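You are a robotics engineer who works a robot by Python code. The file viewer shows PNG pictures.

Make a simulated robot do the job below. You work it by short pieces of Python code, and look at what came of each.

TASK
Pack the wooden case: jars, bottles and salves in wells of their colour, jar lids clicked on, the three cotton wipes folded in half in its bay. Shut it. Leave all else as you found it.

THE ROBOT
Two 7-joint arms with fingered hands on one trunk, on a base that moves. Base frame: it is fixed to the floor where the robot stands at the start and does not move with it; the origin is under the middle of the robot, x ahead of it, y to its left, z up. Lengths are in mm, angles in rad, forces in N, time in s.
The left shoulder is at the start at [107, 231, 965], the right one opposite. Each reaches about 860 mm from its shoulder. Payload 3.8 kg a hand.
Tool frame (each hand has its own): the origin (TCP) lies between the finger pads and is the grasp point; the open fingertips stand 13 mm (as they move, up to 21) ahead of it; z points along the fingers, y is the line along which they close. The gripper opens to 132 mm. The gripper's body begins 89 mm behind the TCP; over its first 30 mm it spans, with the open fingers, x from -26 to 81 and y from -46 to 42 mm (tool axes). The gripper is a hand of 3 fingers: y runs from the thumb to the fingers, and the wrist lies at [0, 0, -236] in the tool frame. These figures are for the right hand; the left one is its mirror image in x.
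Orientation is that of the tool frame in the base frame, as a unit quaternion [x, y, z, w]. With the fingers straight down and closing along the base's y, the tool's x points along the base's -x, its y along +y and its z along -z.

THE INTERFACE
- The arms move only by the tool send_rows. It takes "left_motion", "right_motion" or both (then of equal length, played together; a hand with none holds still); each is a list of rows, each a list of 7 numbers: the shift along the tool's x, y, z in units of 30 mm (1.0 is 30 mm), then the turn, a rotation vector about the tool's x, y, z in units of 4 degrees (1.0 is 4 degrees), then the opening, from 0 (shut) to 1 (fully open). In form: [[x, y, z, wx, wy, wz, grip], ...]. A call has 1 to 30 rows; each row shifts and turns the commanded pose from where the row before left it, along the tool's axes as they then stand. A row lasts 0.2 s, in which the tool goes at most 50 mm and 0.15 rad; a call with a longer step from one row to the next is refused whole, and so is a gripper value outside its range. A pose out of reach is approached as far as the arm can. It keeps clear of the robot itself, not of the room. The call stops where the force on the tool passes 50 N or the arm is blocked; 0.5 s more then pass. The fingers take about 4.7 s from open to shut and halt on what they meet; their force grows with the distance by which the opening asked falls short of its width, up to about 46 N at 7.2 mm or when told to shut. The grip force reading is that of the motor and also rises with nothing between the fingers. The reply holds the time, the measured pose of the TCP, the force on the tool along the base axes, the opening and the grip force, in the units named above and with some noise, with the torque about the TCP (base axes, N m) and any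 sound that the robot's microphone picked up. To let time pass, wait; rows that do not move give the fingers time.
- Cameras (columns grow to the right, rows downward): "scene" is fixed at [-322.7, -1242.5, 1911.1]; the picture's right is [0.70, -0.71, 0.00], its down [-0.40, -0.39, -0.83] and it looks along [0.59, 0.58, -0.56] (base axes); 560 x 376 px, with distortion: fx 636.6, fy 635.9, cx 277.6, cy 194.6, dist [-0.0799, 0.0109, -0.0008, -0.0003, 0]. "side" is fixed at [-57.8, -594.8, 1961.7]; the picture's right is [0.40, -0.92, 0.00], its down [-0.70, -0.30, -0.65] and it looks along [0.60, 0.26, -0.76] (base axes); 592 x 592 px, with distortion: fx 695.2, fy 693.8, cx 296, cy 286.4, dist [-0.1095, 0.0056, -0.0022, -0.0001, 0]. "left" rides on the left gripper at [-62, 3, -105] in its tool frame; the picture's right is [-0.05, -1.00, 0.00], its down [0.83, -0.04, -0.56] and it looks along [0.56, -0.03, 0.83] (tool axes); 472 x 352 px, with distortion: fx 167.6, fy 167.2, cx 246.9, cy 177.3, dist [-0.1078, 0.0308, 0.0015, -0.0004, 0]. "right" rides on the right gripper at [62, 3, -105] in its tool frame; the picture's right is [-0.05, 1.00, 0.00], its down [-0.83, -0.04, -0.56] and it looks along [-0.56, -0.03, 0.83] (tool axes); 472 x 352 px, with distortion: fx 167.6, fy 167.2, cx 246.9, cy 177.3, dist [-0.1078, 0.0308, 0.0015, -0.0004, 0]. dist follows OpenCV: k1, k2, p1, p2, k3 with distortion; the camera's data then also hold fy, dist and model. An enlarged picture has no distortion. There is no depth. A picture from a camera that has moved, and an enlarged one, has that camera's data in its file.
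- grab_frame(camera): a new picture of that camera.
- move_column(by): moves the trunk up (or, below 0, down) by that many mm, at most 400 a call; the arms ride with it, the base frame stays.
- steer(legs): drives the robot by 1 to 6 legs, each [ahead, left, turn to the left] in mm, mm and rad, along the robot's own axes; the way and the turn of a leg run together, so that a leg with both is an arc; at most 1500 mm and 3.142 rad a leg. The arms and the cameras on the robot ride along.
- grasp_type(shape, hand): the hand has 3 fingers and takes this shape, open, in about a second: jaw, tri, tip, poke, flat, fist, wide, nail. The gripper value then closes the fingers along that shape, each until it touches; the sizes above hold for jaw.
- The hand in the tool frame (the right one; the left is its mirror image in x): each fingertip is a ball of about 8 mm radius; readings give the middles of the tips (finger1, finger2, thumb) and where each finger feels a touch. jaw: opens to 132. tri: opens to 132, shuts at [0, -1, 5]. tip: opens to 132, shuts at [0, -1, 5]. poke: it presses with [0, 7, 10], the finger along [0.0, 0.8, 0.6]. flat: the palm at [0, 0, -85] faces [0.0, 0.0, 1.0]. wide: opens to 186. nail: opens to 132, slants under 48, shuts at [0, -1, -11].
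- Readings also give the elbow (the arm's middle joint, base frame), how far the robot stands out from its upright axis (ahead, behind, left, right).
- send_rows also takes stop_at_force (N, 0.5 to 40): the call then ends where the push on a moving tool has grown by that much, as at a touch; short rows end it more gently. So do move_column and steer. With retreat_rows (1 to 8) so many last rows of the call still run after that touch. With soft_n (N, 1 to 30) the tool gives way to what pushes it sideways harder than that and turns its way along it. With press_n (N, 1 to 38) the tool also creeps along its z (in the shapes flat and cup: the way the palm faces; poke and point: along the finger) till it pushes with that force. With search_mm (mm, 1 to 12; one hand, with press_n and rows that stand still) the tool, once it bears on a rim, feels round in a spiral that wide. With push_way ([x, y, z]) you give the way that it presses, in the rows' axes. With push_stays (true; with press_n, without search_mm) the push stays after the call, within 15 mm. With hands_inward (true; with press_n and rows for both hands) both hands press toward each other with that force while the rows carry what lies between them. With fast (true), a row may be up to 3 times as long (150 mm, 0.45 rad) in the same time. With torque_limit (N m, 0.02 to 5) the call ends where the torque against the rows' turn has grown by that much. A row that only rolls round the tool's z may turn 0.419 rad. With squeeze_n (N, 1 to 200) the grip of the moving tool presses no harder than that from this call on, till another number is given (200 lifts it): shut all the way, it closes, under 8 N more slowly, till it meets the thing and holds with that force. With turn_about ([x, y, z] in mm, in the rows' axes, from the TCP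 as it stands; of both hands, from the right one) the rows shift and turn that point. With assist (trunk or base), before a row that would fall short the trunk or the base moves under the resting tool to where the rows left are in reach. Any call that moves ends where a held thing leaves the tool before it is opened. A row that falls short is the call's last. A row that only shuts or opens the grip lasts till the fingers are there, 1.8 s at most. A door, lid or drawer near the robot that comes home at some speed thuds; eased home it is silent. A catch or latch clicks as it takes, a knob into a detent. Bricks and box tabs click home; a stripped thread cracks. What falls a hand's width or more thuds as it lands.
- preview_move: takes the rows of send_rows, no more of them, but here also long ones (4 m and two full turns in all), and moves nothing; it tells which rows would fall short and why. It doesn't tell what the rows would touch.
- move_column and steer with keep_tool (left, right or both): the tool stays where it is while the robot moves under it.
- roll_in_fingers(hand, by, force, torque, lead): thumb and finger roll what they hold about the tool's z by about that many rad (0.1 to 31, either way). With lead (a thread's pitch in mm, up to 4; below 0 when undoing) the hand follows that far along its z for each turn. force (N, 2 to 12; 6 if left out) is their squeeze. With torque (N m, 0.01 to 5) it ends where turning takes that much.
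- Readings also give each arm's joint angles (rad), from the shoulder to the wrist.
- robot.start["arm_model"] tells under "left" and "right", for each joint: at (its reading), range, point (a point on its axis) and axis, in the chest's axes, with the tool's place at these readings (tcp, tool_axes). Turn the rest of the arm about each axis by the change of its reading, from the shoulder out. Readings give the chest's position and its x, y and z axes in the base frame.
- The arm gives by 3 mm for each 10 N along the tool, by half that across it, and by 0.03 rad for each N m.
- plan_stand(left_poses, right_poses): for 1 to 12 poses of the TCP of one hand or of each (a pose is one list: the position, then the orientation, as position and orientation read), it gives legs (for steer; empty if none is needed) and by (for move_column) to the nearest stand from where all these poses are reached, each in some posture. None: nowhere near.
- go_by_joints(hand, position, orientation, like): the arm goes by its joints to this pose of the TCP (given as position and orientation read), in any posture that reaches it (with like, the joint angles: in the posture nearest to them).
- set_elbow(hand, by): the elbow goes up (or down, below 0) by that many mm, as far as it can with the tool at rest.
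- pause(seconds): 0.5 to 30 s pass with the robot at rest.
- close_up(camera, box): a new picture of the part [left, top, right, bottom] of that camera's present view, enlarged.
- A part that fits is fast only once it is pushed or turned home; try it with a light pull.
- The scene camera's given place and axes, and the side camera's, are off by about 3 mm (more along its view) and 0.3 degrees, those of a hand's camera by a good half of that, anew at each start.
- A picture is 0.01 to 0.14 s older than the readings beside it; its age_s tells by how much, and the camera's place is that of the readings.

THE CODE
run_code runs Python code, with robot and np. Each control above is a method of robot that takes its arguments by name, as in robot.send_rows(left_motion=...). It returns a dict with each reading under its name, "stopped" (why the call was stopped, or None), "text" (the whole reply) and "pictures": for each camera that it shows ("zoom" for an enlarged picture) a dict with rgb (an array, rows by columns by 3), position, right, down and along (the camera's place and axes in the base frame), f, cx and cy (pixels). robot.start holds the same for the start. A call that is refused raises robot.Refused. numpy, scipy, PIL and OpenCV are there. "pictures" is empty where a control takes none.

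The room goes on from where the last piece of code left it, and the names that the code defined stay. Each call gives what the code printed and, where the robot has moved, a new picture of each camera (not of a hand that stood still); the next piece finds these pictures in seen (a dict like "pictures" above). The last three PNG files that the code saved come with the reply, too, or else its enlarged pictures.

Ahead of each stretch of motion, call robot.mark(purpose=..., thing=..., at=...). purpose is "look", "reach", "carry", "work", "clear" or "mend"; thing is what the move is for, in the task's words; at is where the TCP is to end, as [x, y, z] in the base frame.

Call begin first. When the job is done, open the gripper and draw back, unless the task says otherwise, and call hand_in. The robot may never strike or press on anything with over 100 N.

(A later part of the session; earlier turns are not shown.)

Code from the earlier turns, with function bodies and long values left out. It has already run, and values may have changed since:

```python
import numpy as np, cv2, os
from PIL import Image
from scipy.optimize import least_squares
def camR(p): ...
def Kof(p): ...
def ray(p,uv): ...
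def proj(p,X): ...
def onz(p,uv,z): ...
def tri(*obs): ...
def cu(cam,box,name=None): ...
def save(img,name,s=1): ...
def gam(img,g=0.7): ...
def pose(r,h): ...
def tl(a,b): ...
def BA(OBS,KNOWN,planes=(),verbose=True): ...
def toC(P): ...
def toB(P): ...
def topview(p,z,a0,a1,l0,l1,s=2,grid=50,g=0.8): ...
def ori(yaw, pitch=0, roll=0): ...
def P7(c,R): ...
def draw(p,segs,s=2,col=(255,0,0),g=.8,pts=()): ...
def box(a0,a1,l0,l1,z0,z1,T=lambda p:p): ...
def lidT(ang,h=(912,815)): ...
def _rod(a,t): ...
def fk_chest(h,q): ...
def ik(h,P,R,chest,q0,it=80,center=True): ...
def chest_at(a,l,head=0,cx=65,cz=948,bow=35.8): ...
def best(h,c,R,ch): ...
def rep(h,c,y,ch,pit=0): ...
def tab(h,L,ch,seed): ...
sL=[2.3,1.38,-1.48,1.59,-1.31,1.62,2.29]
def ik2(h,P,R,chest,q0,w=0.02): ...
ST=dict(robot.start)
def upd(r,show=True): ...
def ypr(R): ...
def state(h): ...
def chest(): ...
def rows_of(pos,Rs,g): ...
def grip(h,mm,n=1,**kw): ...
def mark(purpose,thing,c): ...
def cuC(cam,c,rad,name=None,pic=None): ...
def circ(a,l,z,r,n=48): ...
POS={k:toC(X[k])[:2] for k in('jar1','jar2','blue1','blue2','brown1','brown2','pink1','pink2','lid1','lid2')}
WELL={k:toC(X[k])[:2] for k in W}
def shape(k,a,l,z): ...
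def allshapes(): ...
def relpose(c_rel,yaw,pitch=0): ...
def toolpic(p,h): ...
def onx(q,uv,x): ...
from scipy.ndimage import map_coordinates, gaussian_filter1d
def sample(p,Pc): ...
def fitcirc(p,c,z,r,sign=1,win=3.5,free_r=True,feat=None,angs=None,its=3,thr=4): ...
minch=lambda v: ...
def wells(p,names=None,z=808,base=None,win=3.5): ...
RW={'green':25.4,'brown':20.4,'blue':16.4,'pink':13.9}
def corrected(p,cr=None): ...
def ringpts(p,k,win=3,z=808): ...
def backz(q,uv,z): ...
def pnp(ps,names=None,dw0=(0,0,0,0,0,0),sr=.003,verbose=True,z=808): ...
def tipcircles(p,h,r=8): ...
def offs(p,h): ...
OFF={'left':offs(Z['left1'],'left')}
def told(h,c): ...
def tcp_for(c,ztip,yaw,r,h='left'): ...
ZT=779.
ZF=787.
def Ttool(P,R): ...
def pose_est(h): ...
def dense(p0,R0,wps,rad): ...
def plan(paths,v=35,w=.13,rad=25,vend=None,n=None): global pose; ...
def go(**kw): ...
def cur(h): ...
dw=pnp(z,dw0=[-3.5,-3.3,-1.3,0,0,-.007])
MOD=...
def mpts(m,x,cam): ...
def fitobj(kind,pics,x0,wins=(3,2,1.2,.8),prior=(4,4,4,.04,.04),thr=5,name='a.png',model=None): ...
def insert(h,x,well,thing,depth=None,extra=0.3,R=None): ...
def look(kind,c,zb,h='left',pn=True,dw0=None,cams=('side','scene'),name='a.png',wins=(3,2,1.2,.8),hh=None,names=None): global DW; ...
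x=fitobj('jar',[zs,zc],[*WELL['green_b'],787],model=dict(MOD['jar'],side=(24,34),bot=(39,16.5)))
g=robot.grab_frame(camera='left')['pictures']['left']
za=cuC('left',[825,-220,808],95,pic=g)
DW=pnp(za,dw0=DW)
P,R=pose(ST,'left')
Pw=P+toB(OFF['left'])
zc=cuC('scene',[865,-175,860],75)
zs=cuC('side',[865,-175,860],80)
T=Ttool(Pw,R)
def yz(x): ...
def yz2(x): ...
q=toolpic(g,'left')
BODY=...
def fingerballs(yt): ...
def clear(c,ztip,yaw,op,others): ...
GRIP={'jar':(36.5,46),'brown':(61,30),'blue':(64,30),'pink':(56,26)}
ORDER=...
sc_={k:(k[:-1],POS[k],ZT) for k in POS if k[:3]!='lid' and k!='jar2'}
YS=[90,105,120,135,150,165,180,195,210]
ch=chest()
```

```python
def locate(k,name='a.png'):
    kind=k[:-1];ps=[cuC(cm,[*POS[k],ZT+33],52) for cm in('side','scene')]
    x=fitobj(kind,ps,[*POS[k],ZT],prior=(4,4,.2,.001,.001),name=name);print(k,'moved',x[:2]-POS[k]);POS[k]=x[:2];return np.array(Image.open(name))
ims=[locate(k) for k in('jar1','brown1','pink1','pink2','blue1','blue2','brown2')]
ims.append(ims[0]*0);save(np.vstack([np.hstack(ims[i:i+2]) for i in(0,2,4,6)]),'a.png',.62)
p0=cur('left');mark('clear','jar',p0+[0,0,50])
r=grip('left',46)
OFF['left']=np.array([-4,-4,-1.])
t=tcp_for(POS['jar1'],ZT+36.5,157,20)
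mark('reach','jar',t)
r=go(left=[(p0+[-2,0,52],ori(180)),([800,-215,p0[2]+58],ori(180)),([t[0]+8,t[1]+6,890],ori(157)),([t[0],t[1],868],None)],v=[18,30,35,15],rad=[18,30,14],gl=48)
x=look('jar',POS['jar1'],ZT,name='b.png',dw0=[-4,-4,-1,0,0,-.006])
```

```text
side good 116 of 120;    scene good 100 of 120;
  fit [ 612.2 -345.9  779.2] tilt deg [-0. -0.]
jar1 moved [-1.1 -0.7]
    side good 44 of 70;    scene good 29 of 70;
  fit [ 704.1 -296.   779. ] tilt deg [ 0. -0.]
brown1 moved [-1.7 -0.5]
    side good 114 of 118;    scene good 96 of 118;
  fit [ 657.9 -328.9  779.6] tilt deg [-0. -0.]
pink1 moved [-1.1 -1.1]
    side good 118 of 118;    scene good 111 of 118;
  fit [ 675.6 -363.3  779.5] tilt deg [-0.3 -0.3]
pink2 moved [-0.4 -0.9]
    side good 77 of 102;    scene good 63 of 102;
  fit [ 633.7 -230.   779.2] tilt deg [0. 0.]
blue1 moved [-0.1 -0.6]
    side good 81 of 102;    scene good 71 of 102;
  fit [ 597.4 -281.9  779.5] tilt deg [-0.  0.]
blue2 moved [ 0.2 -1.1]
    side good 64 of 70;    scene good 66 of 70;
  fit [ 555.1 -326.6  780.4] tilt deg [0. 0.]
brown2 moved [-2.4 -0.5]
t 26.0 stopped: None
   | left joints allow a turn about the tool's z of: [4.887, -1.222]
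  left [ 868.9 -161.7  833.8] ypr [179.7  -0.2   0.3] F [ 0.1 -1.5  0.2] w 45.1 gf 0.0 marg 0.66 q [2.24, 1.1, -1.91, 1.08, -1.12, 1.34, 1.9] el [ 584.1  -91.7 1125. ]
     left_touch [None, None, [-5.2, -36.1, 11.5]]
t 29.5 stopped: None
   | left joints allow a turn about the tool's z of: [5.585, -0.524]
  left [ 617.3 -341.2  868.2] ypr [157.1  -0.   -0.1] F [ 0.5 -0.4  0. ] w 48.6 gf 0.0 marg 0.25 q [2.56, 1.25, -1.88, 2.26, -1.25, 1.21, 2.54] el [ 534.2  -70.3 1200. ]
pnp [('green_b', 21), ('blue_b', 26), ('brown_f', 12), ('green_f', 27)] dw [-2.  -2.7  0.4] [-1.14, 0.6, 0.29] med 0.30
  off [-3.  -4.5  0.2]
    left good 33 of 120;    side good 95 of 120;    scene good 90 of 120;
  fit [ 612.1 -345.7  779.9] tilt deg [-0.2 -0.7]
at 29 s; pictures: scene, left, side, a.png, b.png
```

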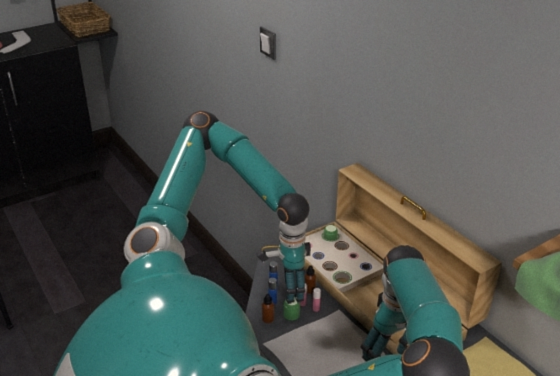

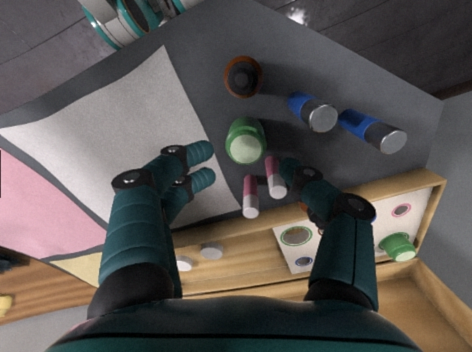

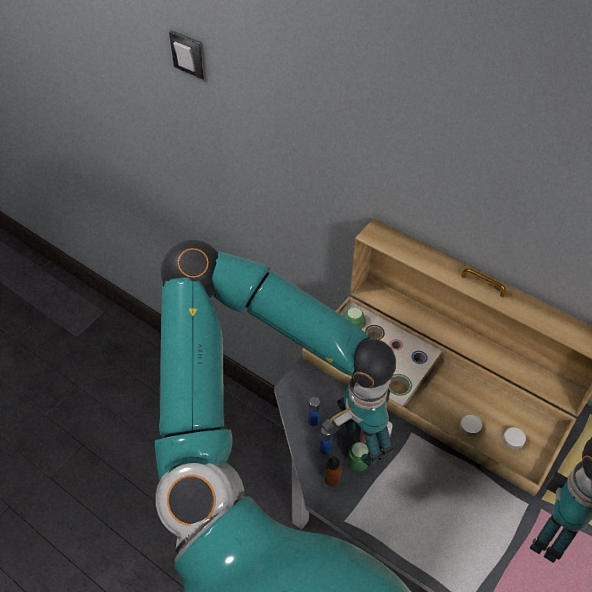

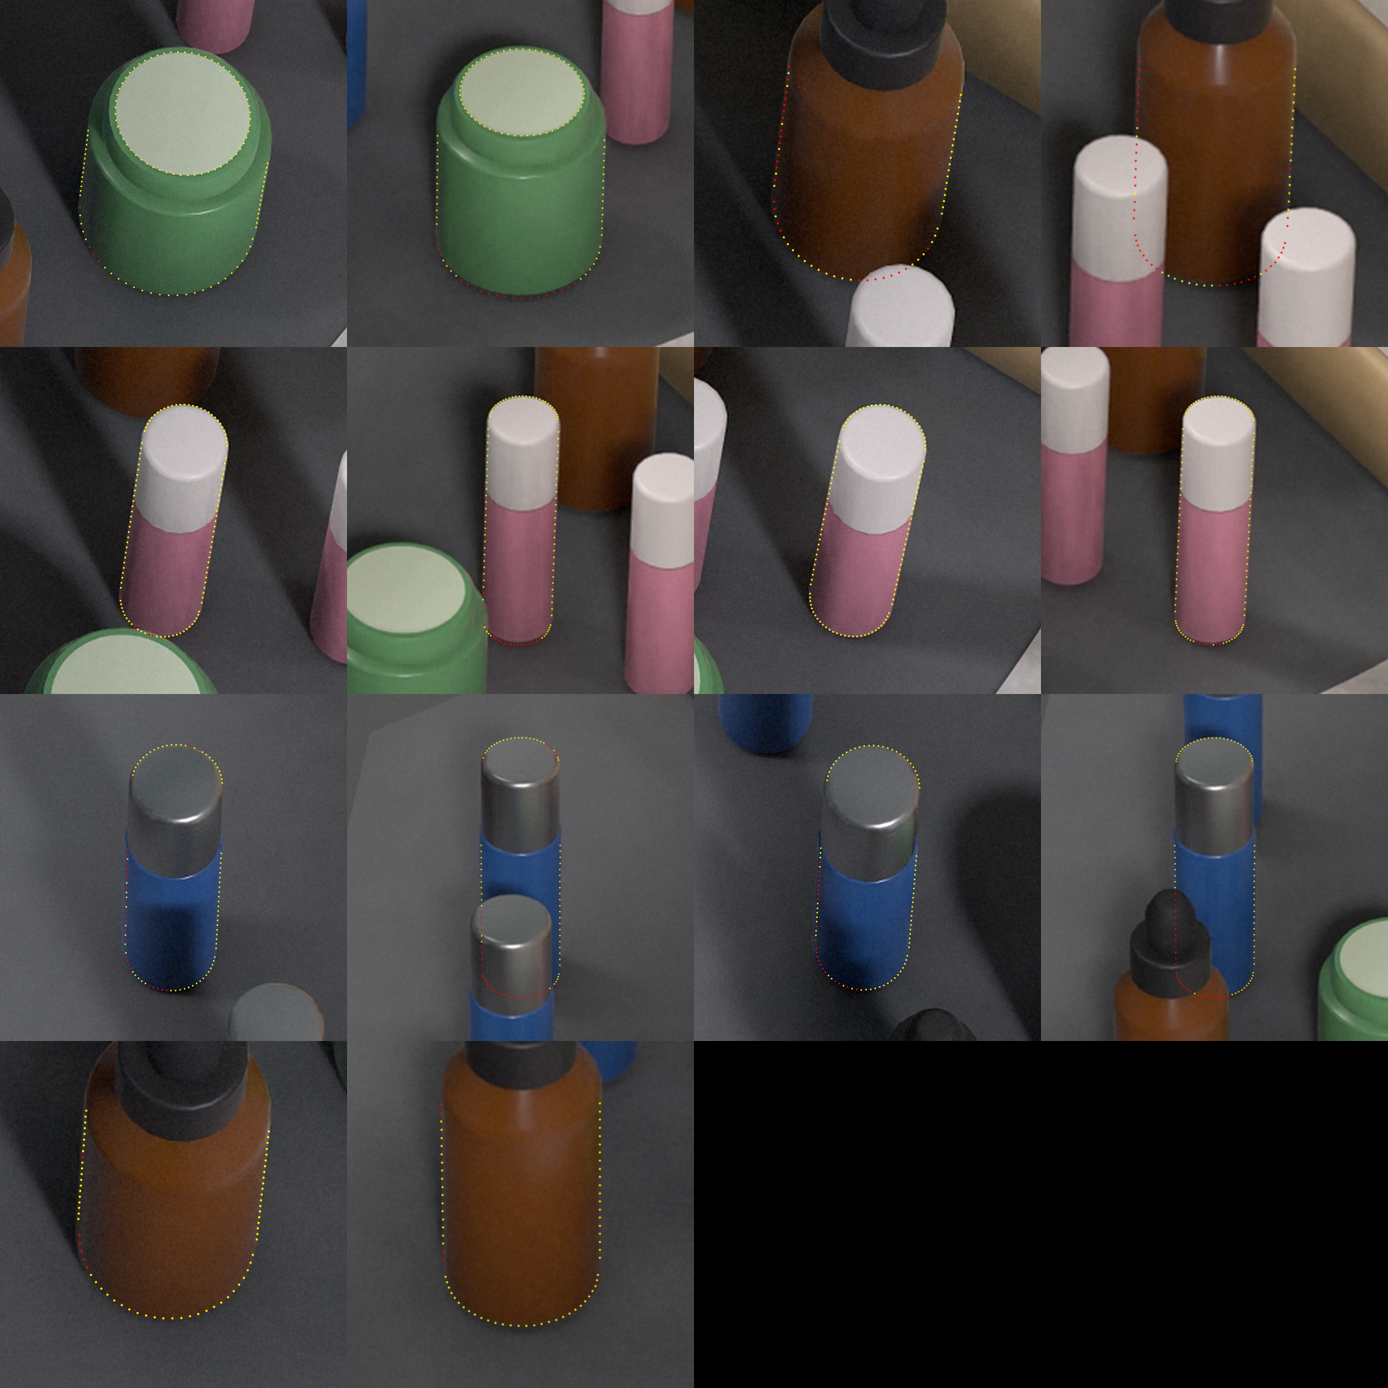

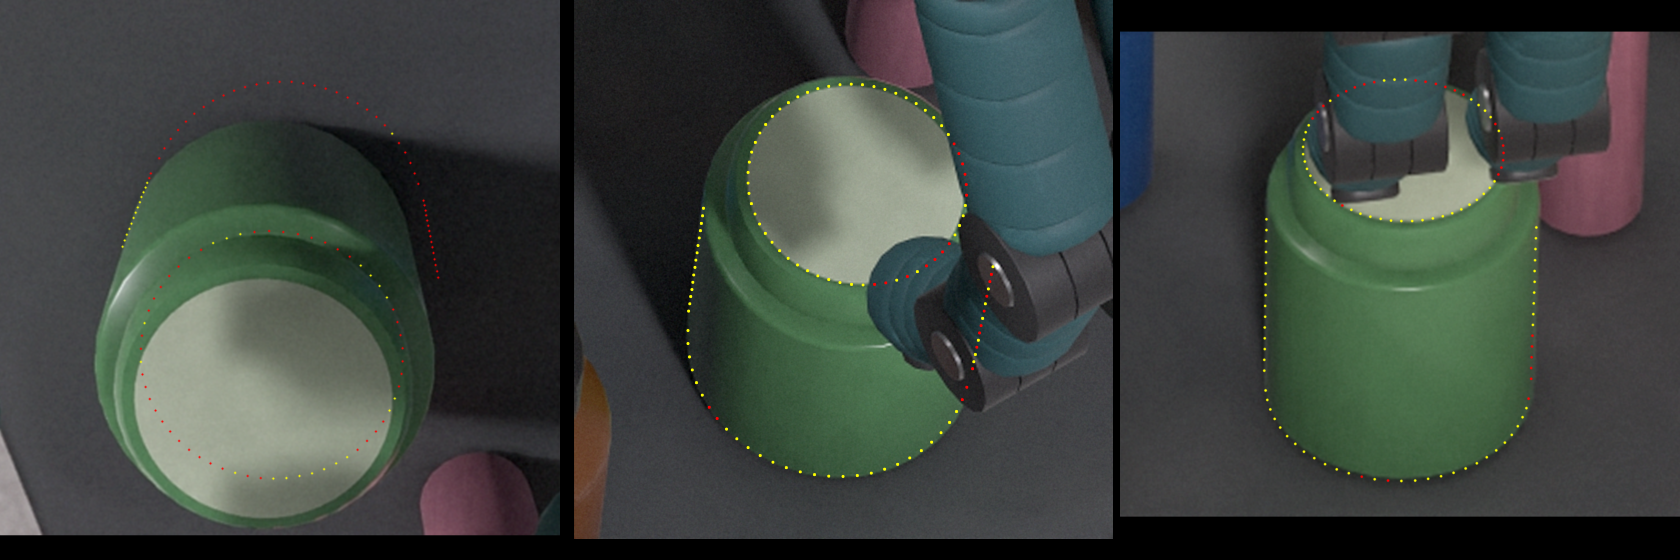

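```python
def gradimg(p,s=1.2):
    im=cv2.GaussianBlur(p['rgb'].astype(np.float32),(0,0),s)
    return cv2.Sobel(im,cv2.CV_32F,1,0)/8,cv2.Sobel(im,cv2.CV_32F,0,1)/8
def fastproj(q,P):
    c=(toB(P)-q['position'])@camR(q).T;return np.c_[q['f']*c[:,0]/c[:,2]+q['cx'],q['f']*c[:,1]/c[:,2]+q['cy']]
def pnpobj(p,items,dw0,rng=7,name='b.png',sr=.004,rings=()):
    """items: list of (kind,(a,l,z))"""
    dw=np.array(dw0,float);p['dw']=dw;q=corrected(p);cam=toC(q['position']);PP=[];NN=[]
    for kind,c in items:
        P,N=mpts(MOD[kind],np.r_[c,0,0],cam);PP.append(P);NN.append(N)
    for k in rings:
        c=circ(*WELL[k],808,RW[k[:-2]],40)[:-1];PP.append(c);NN.append((c-np.r_[WELL[k],808])/RW[k[:-2]])
    nn=[]
    for P,N in zip(PP,NN):
        uv=fastproj(q,P);d=fastproj(q,P+.5*N)-uv;d/=np.linalg.norm(d,axis=1)[:,None]
        tg=np.gradient(uv,axis=0);n_=np.c_[tg[:,1],-tg[:,0]];n_/=np.linalg.norm(n_,axis=1)[:,None]+1e-9
        st=np.linalg.norm(np.diff(uv,axis=0),axis=1);j=st>3*np.median(st)+3;j=np.r_[0,j].astype(bool)|np.r_[j,0].astype(bool);n_[j]=d[j];nn.append(n_)
    P=np.vstack(PP);nn=np.vstack(nn);H,Wd=p['rgb'].shape[:2];sc=q['f']/np.linalg.norm(P-cam,axis=1)
    gx,gy=gradimg(p,max(1.,np.median(sc)*.45));best=(-1,None)
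    for dz in(-3,0,3):
      for da in np.arange(-rng,rng+.1,1.):
        for dl in np.arange(-rng,rng+.1,1.):
            uv=np.round(fastproj(q,P-[da,dl,dz])).astype(int);ok=(uv[:,0]>=0)&(uv[:,0]<Wd)&(uv[:,1]>=0)&(uv[:,1]<H);u,v=uv[ok].T
            s=np.sqrt(np.linalg.norm(gx[v,u]*nn[ok,:1]+gy[v,u]*nn[ok,1:],axis=1)).sum()
            if s>best[0]: best=(s,(da,dl,dz))
    dw=dw+np.r_[best[1],0,0,0];im=cv2.GaussianBlur(p['rgb'].astype(np.float32),(0,0),.7)
    for win in(2,1.5,1.,.8):
        p['dw']=dw;uv=fastproj(corrected(p),P);ss=np.arange(-win-.5,win+.51,.1);U=uv[:,None]+nn[:,None]*(ss[None]*sc[:,None])[...,None]
        v=np.stack([map_coordinates(im[...,c],[U[...,1],U[...,0]],order=1,cval=np.nan) for c in range(3)],-1)
        g=np.nan_to_num(np.linalg.norm(gaussian_filter1d(v,1.5,axis=1,order=1,mode='nearest'),axis=-1)*10);g=np.sqrt(g)*np.exp(-.5*(ss/(win*1.1))**2)
        k=g.argmax(1);ok=(g.max(1)**2>12)&(k>2)&(k<len(ss)-3);e=U[np.arange(len(uv)),k]
        def f(x):
            p['dw']=x*[1,1,1,1e-3,1e-3,1e-3]
            return np.r_[(((fastproj(corrected(p),P)-e)*nn).sum(1)/sc)[ok]/.35,(x[:3]-dw0[:3])/3,(x[3:]*1e-3-dw0[3:])/sr*2]
        s=least_squares(f,dw*[1,1,1,1e3,1e3,1e3],loss='cauchy',f_scale=max(1,win*.8));dw=s.x*[1,1,1,1e-3,1e-3,1e-3]
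    p['dw']=dw;uv=fastproj(corrected(p),P);good=ok&(np.abs(((uv-e)*nn).sum(1)/sc)<.45)
    o=cv2.resize(gam(p['rgb'],.75),None,fx=2,fy=2,interpolation=cv2.INTER_CUBIC)
    for u,g_ in zip(uv,good):
        if np.abs(u).max()<5000: cv2.circle(o,tuple(np.round(u*2+.5).astype(int).tolist()),1,(255,255,0) if g_ else(255,0,0),-1)
    save(o,name);print('  pnpobj good',good.sum(),'of',len(good),'dw',dw[:3],np.degrees(dw[3:]).round(2).tolist());return dw
ONT=['jar1','brown1','pink1','pink2','blue1','blue2','brown2']
def handoff(c,rad=85,h='left',dw0=None,extra=(),rings=(),name='b.png',z=815):
    global DW
    zl=cuC(h,[*c[:2],z],rad)
    DW=pnpobj(zl,[(k[:-1],np.r_[POS[k],ZT+.4]) for k in ONT]+list(extra),np.array([-4,-4,-1,-.005,.004,-.005]) if dw0 is None else np.array(dw0),rings=rings,name=name)
    OFF[h]=offs(zl,h);print('  off',OFF[h]);return zl
zl=handoff([615,-325],85)
print(tcp_for(POS['jar1'],ZT+36.5,157,20),cur('left'))
```

```text
pnpobj good 413 of 700 dw [-5.7 -1.5 -1.8] [-0.28, 0.4, -0.29]
  off [-6.5 -2.3 -2.1]
[ 619.  -342.8  822.3] [ 616.7 -341.2  868. ]
at 29 s; pictures: b.png
```

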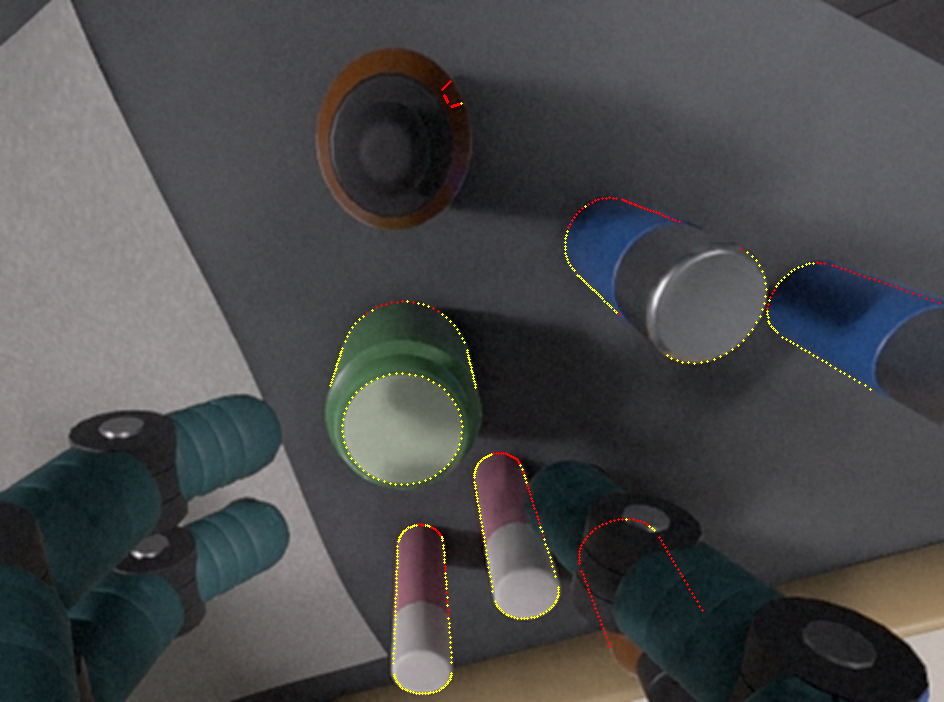

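```python
def tcp_for(c,ztip,yaw,r,h='left'):
    yo=((r+8)-np.sqrt((r+8)**2-144))/2+.6
    yv=toC(ori(yaw).apply([0,1,0]));return told(h,np.r_[np.array(c[:2])-yv[:2]*yo,ztip+4.7])
def take(k,yaw,hgrip,r_,thing,sq=12):
    t=tcp_for(POS[k],ZT+hgrip,yaw,r_);mark('reach',thing,t);p0=cur('left')
    r=go(left=[([t[0],t[1],max(t[2]+5,p0[2]-12)],ori(yaw)),(t,None)],v=[10,12],rad=5,show=False)
    print('at grip F',toC(ST['left_wrist_force']),ST.get('left_touch') if 'left_touch' in r else None,r['stopped'])
    r=grip('left',0,3,squeeze_n=sq);print('  tips',ST['left_fingertips']);return r
def held(r): return 'left_touch' in r and all(x is not None for x in r['left_touch']) and r['left_grip_force']>6
r=take('jar1',157,36.5,20,'jar')
if held(r):
    ONT.remove('jar1');p0=cur('left');OFF['left']=np.array([-4.8,-4,-4.])
    t=tcp_for(WELL['green_f'],813+36.5,157,20);mark('carry','jar',t-[0,0,26])
    r=go(left=[(p0+[0,0,84],ori(157)),([t[0],t[1],p0[2]+84],None),(t,None)],v=[20,32,15],rad=[14,25])
    x=look('jar',WELL['green_f'],813,dw0=[-4,-3.5,-3.5,-.007,.008,-.005]);print('to well',WELL['green_f']-x[:2])
```

```text
at grip F [-0.2 -0.6  0.3] None None
t 32.8 stopped: None
   | left joints allow a turn about the tool's z of: [5.585, -0.349]
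  left [ 619.6 -341.8  822.8] ypr [157.1   0.1   0.1] F [ 0.  -0.5 -0.1] w 33.2 gf 9.0 marg 0.24 q [2.46, 1.21, -1.92, 2.27, -1.38, 1.13, 2.6] el [ 552.4  -77.4 1180. ]
     left_touch [[-9.6, 19.4, 5.4], [8.2, 17.9, 4.6], [0.0, -19.1, 4.4]]
  tips [[-12.2, 23.9, 4.4], [12.1, 22.2, 4.5], [0.1, -24.7, 4.1]]
t 36.2 stopped: None
   | left joints allow a turn about the tool's z of: [5.061, -1.222]
  left [ 791.4 -321.8  857.9] ypr [157.    0.1   0.1] F [-0.1 -0.3 -0.4] w 33.5 gf 12.3 marg 0.57 q [2.4, 1.05, -1.87, 1.56, -1.17, 1.29, 2.04] el [ 583.7 -117.4 1166.1]
     left_touch [[-9.7, 19.1, 5.3], [8.2, 18.6, 5.1], [0.3, -18.9, 4.5]]
pnp [('green_b', 20), ('brown_b', 60), ('blue_b', 51), ('blue_f', 60), ('brown_f', 60), ('green_f', 34)] dw [-4.4 -3.6 -3.3] [-0.54, 0.51, -0.41] med 0.06
  off [-5.5 -5.  -3.6]
    left good 102 of 120;    side good 91 of 120;    scene good 56 of 120;
  fit [ 785.9 -328.1  812.3] tilt deg [-0.9 -0.4]
to well [-0.6  1.3]
at 36 s; pictures: scene, left, side, a.png
```

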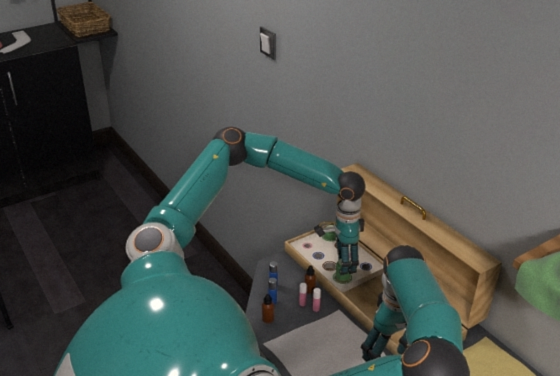

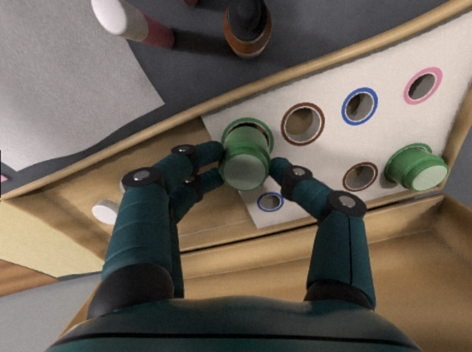

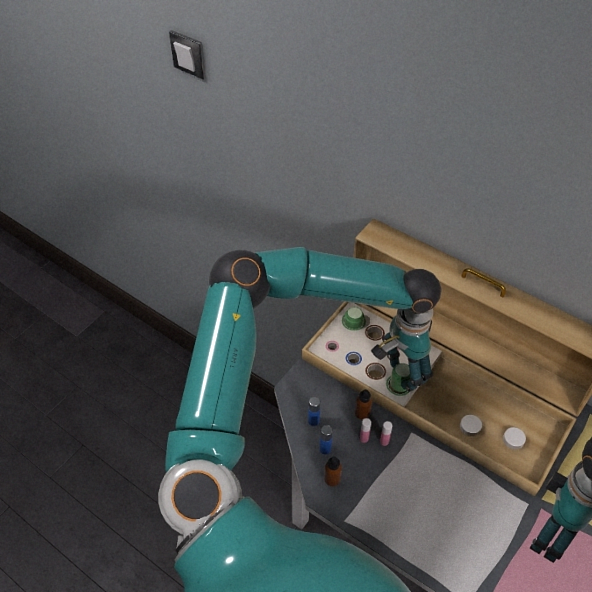

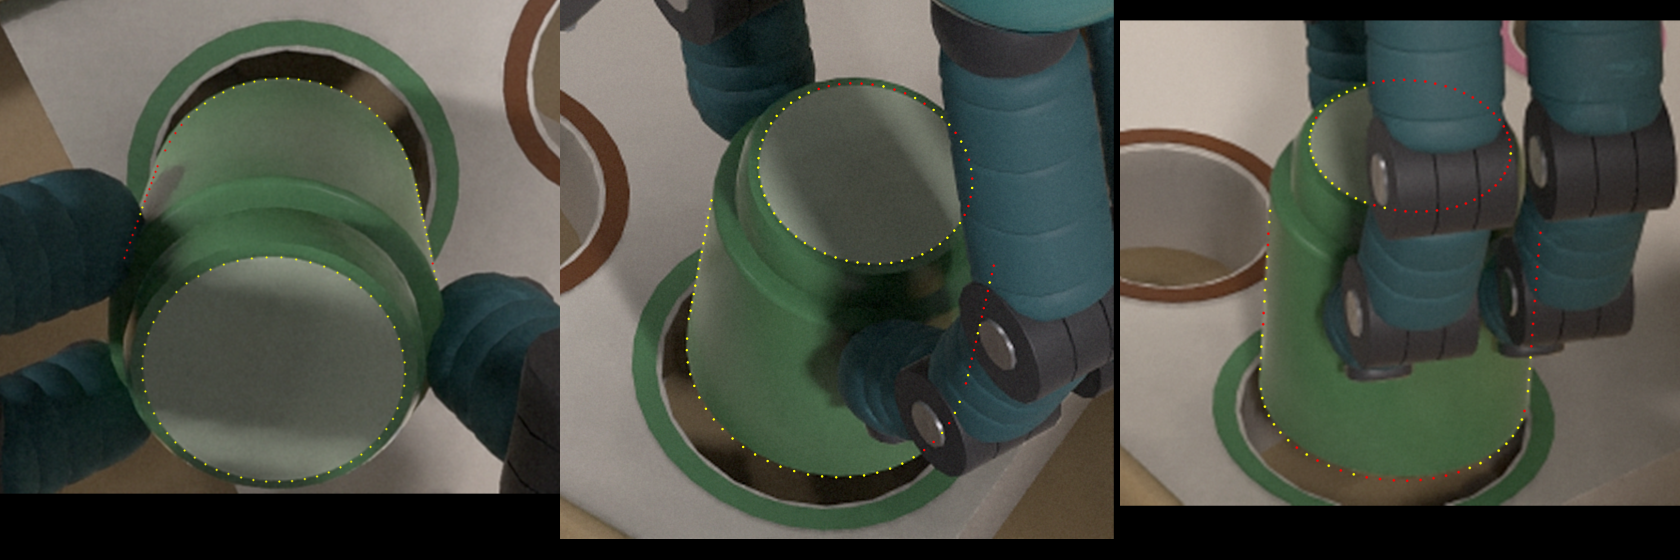

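```python
OFFS=[([686,-168],180,[-4.2,-4.8,-1.2]),([865,-168],180,[-3.4,-6.4,-5.4]),([612,-346],157,[-6.5,-2.3,-2.1]),([785,-327],157,[-5.5,-5,-3.6])]
def offguess(c,yaw):
    w=np.array([1/(np.sum((np.array(p)-c[:2])**2)+(2*(y-yaw))**2+400)**1.5 for p,y,o in OFFS]);return w@np.array([o for p,y,o in OFFS])/w.sum()
def dwguess(c,yaw):
    o=offguess(c,yaw);return np.r_[o+[1,1.2,.3],-.007,.007,-.006]
def seated(r,z_expect=None):
    return r['stopped'] is None and abs(r['left_wrist_force'][2])<6
r=insert('left',x,WELL['green_f'],'jar')
if seated(r):
    p0=cur('left');mark('clear','jar',p0+[0,0,60])
    r=grip('left',46)
    OFF['left']=offguess(POS['brown1'],180);t=tcp_for(POS['brown1'],ZT+61,180,10.4);mark('reach','brown bottle',t)
    r=go(left=[(p0+[0,0,66],ori(157)),([t[0],t[1],p0[2]+66],ori(180)),([t[0],t[1],882],None)],v=[18,28,12],rad=[22,12],gl=34,gfrom=.7)
    zl=handoff([720,-300],95,dw0=dwguess(POS['brown1'],180),rings=['green_f','brown_f','blue_f','pink_f','brown_b','pink_b'])
    print(tcp_for(POS['brown1'],ZT+61,180,10.4),cur('left'))
```

```text
t 38.6 stopped: None
   | left joints allow a turn about the tool's z of: [5.061, -1.222]
  left [ 790.8 -320.   832.6] ypr [157.    0.1   0.1] F [ 0.2 -0.2  0.3] w 33.7 gf 11.7 marg 0.61 q [2.35, 1.04, -1.88, 1.58, -1.2, 1.24, 2.06] el [ 588.4 -116.3 1154.2]
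     left_touch [[-9.0, 19.6, 4.3], [8.1, 17.6, 5.2], [0.4, -19.0, 4.1]]
t 39.8 stopped: None
   | left joints allow a turn about the tool's z of: [5.061, -1.222]
  left [ 790.7 -319.8  832.3] ypr [157.    0.1   0.1] F [ 0.  -0.2 -0.4] w 45.7 gf 0.0 marg 0.61 q [2.35, 1.04, -1.88, 1.58, -1.2, 1.24, 2.06] el [ 588.4 -116.3 1154.2]
t 42.1 stopped: None
   | left joints allow a turn about the tool's z of: [5.585, -0.524]
  left [ 709.2 -288.3  882.1] ypr [180.2  -0.2  -0.1] F [ 0.3 -0.8  0. ] w 33.3 gf 0.1 marg 0.43 q [2.52, 1.29, -1.92, 1.93, -1.19, 1.29, 2.57] el [ 530.7  -59.7 1191. ]
  pnpobj good 362 of 820 dw [-5.1 -3.6 -2.5] [-0.46, 0.33, -0.4]
  off [-5.7 -4.9 -2.9]
[ 709.7 -288.3  847.6] [ 709.4 -288.8  882. ]
at 42 s; pictures: scene, left, side, b.png
```

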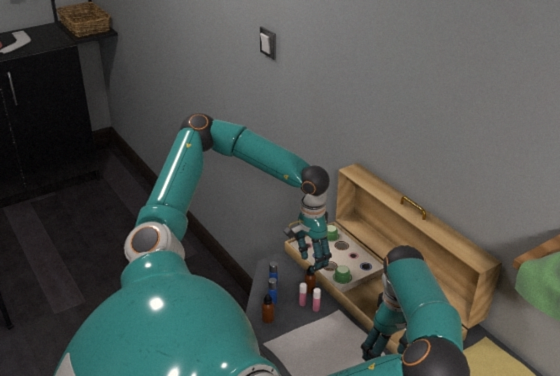

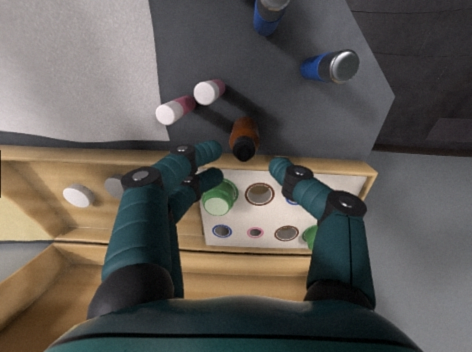

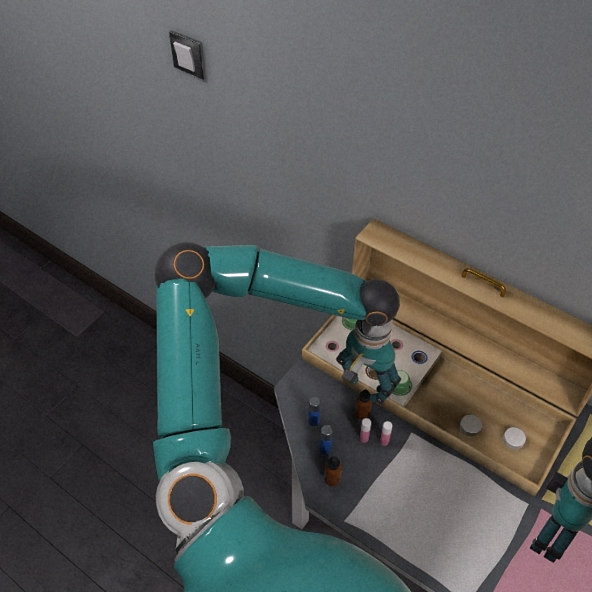

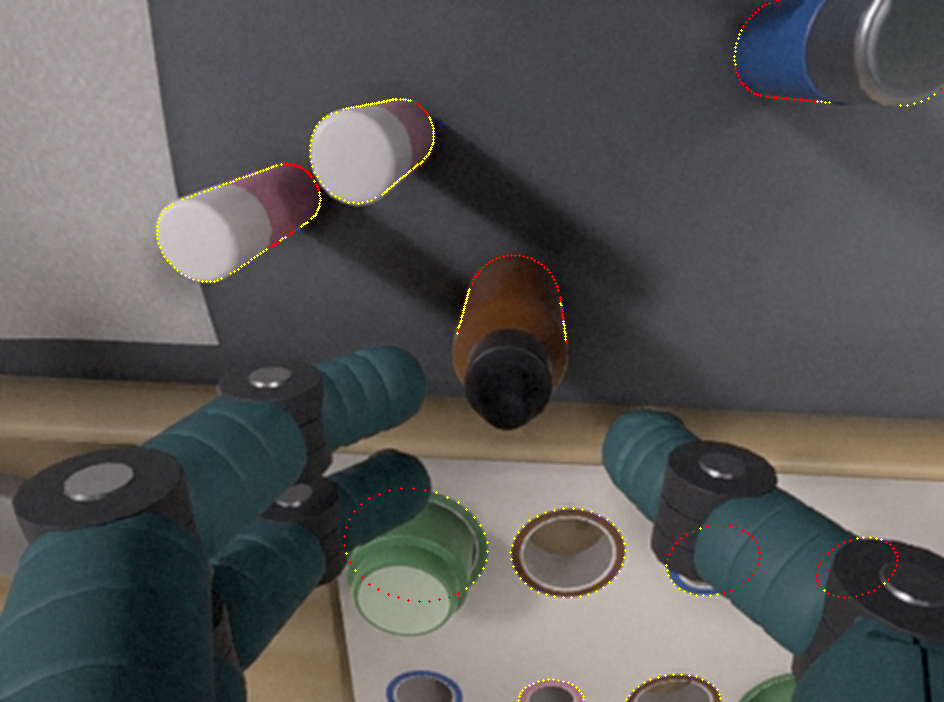

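```python
def carry(k,w,yaw,hg,r_,thing,zb=826,via=None,show_names=None):
    ONT.remove(k);p0=cur('left');R0=pose_est('left')[1];OFF['left']=offguess(WELL[w],yaw)
    t=tcp_for(WELL[w],813+hg,yaw,r_);mark('carry',thing,t-[0,0,26]);zc=t[2]+zb-813
    wp=[([p0[0],p0[1],zc],R0)]+([([*via[:2],zc],ori(via[2]))] if via else [])+[([t[0],t[1],zc],ori(yaw)),(t,None)]
    r=go(left=wp,v=[20]+[32]*(len(wp)-2)+[12],rad=[12]+[30]*(len(wp)-3)+[min(22,zb-813)])
    if r['stopped'] or not held(r): print('NOT HELD');return None
    x=look(k[:-1],WELL[w],813,dw0=dwguess(WELL[w],yaw));print('to well',WELL[w]-x[:2]);OFFS.append((list(WELL[w]),yaw,list(OFF['left'])));return x
OFFS.append((list(POS['brown1']),180,list(OFF['left'])))
r=take('brown1',180,61,10.4,'brown bottle')
if held(r) and max(abs(c[2]-t[2]) for c,t in zip(r['left_touch'],r['left_fingertips']))<2:
    x=carry('brown1','brown_b',180,61,10.4,'brown bottle')
```

```text
at grip F [ 0.2 -0.4  0.2] None None
t 45.7 stopped: None
   | left joints allow a turn about the tool's z of: [5.585, -0.349]
  left [ 709.7 -289.   848.4] ypr [180.1  -0.1  -0.2] F [ 0.7 -1.5  2.3] w 11.6 gf 11.9 marg 0.41 q [2.48, 1.26, -1.98, 1.95, -1.24, 1.2, 2.59] el [ 538.6  -63.  1182.1]
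     left_touch [[-7.1, 11.4, 9.2], [6.9, 12.5, 13.3], [-0.8, -7.8, 4.8]]
  tips [[-12.5, 15.5, 4.3], [11.5, 13.3, 5.1], [0.2, -15.0, 3.8]]
at 46 s; pictures: scene, left, side
```

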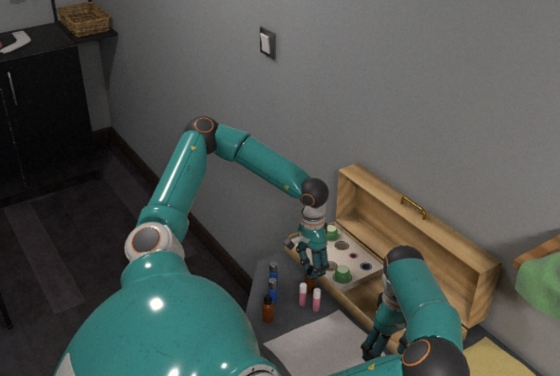

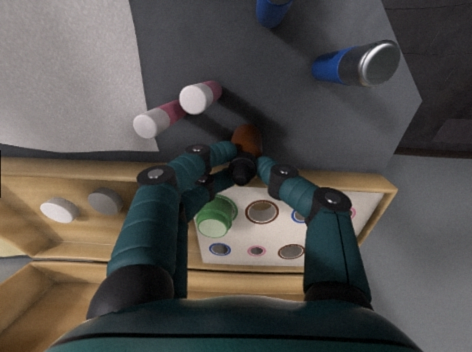

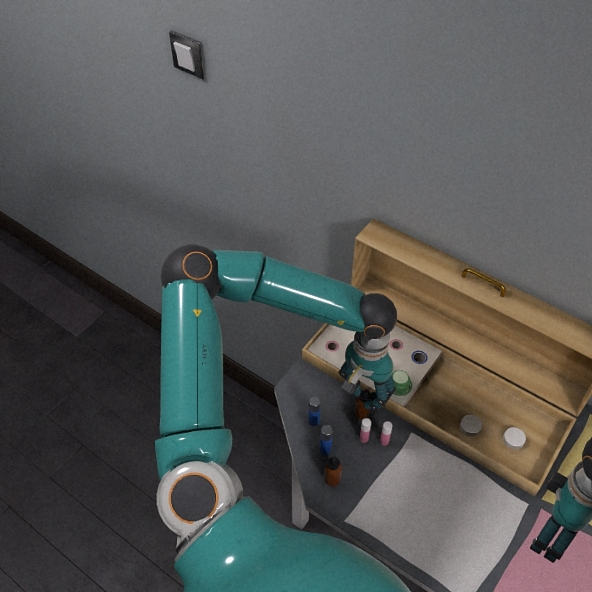

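```python
x=look('brown',POS['brown1'],ZT+.4,pn=False,name='a.png')
zc=cuC('scene',[*POS['brown2'],835],35);zs=cuC('side',[*POS['brown2'],835],35)
sg=[circ(*POS['brown2'],ZT+.4+h,r) for h,r in((48,14.8),(54,10.4),(66,10.4),(76,6.3))]
a1=draw(zs,sg,1.2);a2=draw(zc,sg,710/375);save(np.hstack([a1[:710],a2[:710]]),'b.png')
zc=cuC('scene',[*POS['brown1'],830],45);zs=cuC('side',[*POS['brown1'],830],45)
save(np.hstack([draw(zs,[],1.2)[:710],draw(zc,[],710/375)[:710]]),'c.png')
```

```text
left good 42 of 70;    side good 43 of 70;    scene good 35 of 70;
  fit [ 703.7 -294.3  779.8] tilt deg [-0.3 -1.6]
at 46 s; pictures: a.png, b.png, c.png
```

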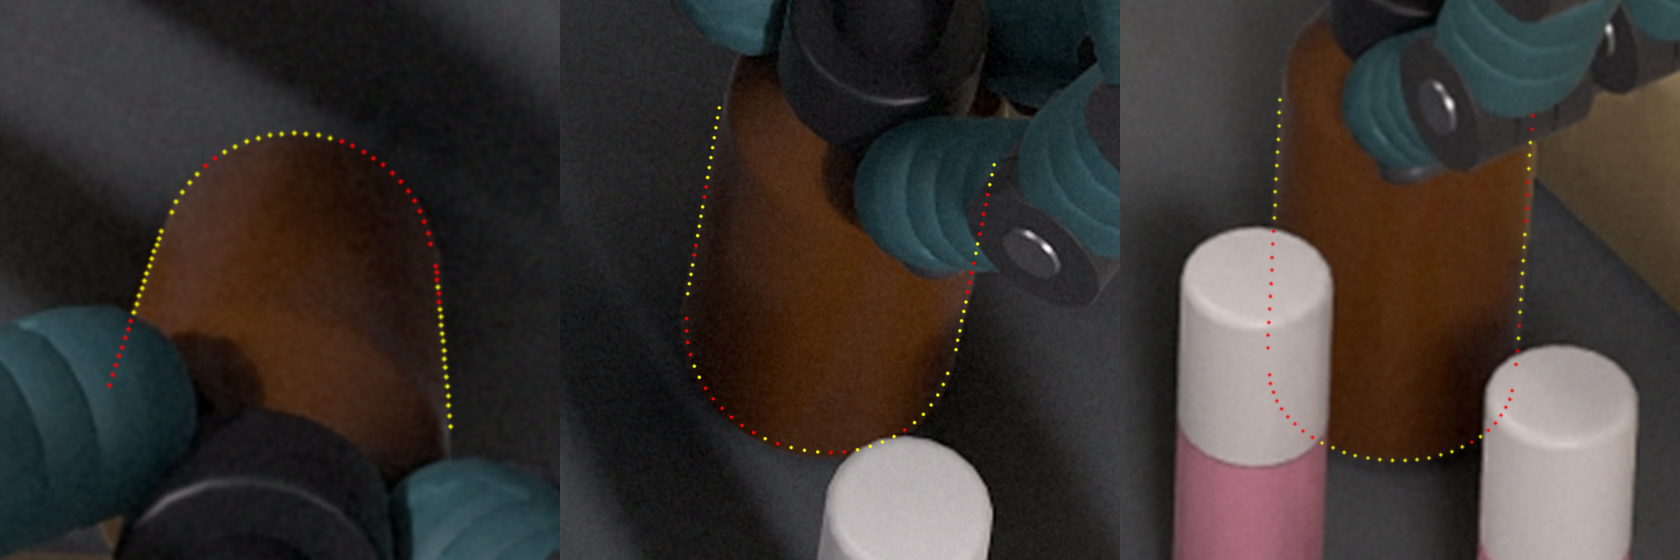

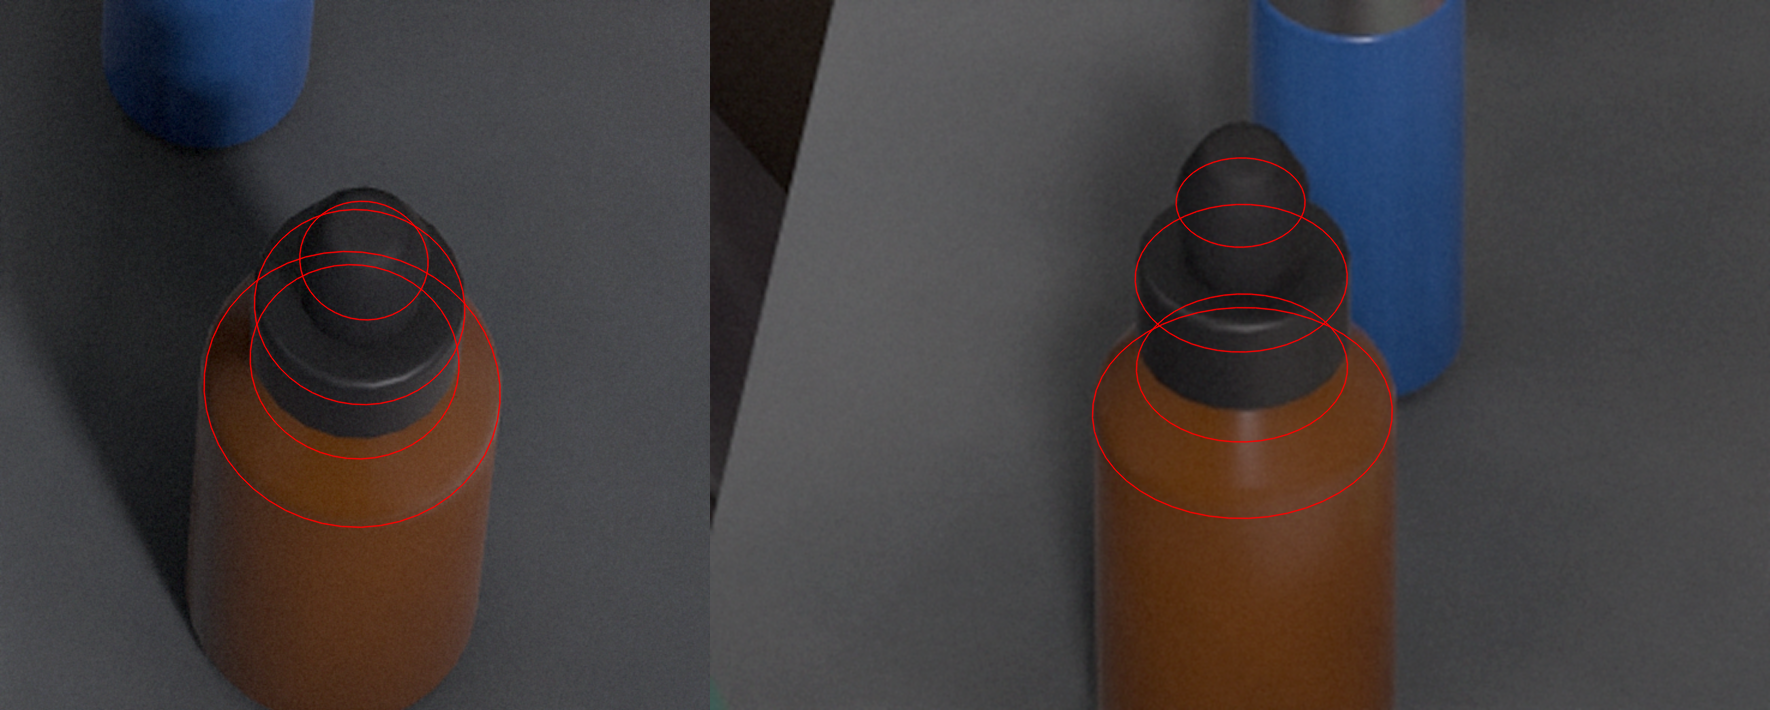

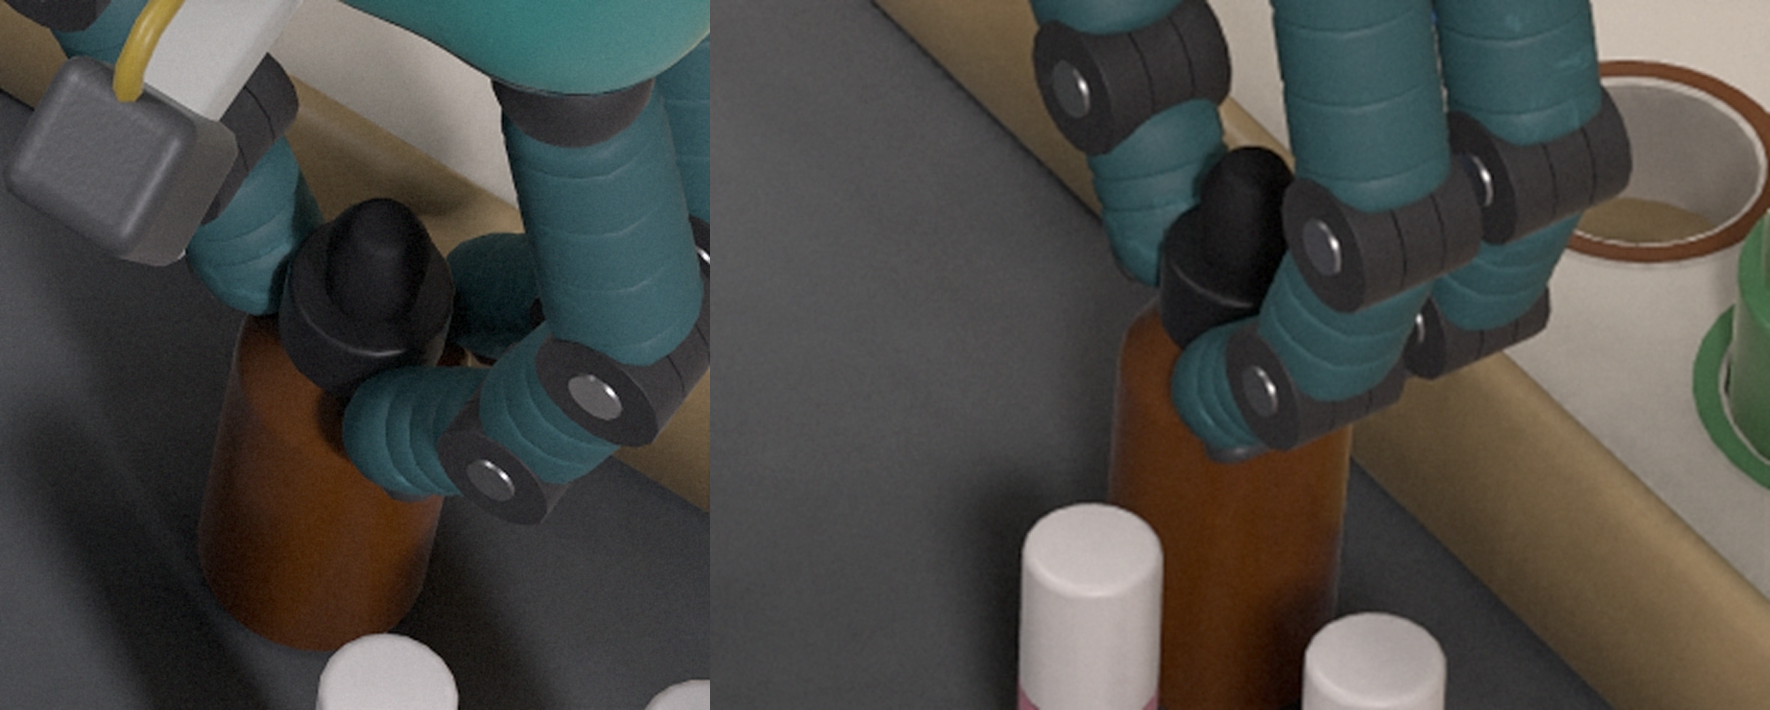

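```python
BODY['brown']=[(0,53,14.8),(53,70,10.4),(70,86,6.6)]
MOD['brown']=dict(r=14.8,side=(4,47),bot=(.8,14.5),top=None)
t=cur('left')+[0,0,4.2];mark('mend','brown bottle',t)
r=grip('left',22)
r=go(left=[(t,ori(180))],v=5,show=False)
r=grip('left',0,3,squeeze_n=12);print(ST['left_fingertips'])
def level(r): return max(abs(c[2]-t[2]) for c,t in zip(r['left_touch'],r['left_fingertips']))<2.5
if held(r) and level(r):
    x=carry('brown1','brown_b',180,65.4,10.4,'brown bottle')
```

```text
t 46.7 stopped: None
   | left joints allow a turn about the tool's z of: [5.585, -0.349]
  left [ 709.6 -288.4  847.6] ypr [180.1  -0.2  -0.1] F [ 0.5 -0.3  0.2] w 20.7 gf 0.0 marg 0.41 q [2.48, 1.26, -1.98, 1.95, -1.24, 1.2, 2.59] el [ 539.7  -62.7 1181.9]
t 49.0 stopped: None
   | left joints allow a turn about the tool's z of: [5.585, -0.524]
  left [ 709.4 -288.7  852. ] ypr [180.1  -0.2  -0.1] F [ 0.2 -0.3  0. ] w 11.2 gf 9.7 marg 0.41 q [2.49, 1.26, -1.97, 1.95, -1.23, 1.21, 2.59] el [ 537.5  -62.2 1183.1]
     left_touch [[-8.5, 10.8, 5.0], [7.3, 8.1, 5.1], [-0.7, -8.2, 4.1]]
[[-12.0, 15.1, 5.9], [12.3, 11.8, 5.0], [-0.7, -15.8, 3.8]]
t 51.6 stopped: None
   | left joints allow a turn about the tool's z of: [5.061, -1.047]
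  left [ 869.1 -211.9  888.6] ypr [179.9  -0.   -0. ] F [-0.3 -0.1 -0.5] w 10.0 gf 11.8 marg 0.58 q [2.35, 1.05, -1.9, 1.09, -1.09, 1.43, 1.99] el [ 587.1 -114.7 1154. ]
     left_touch [[-7.5, 11.7, 6.1], [6.9, 7.8, 4.9], [-1.3, -8.2, 5.9]]
pnp [('green_b', 30), ('brown_b', 37), ('pink_b', 53), ('blue_b', 60), ('pink_f', 60), ('blue_f', 60), ('brown_f', 54), ('green_f', 36)] dw [-2.6 -4.7 -4.6] [-0.54, 0.63, -0.38] med 0.05
  off [-3.7 -6.1 -5.4]
    left good 57 of 72;    side good 59 of 72;    scene good 67 of 72;
  fit [ 866.3 -218.4  814. ] tilt deg [-0.5 -1.8]
to well [-0.8 -2.2]
at 52 s; pictures: scene, left, side, a.png
```

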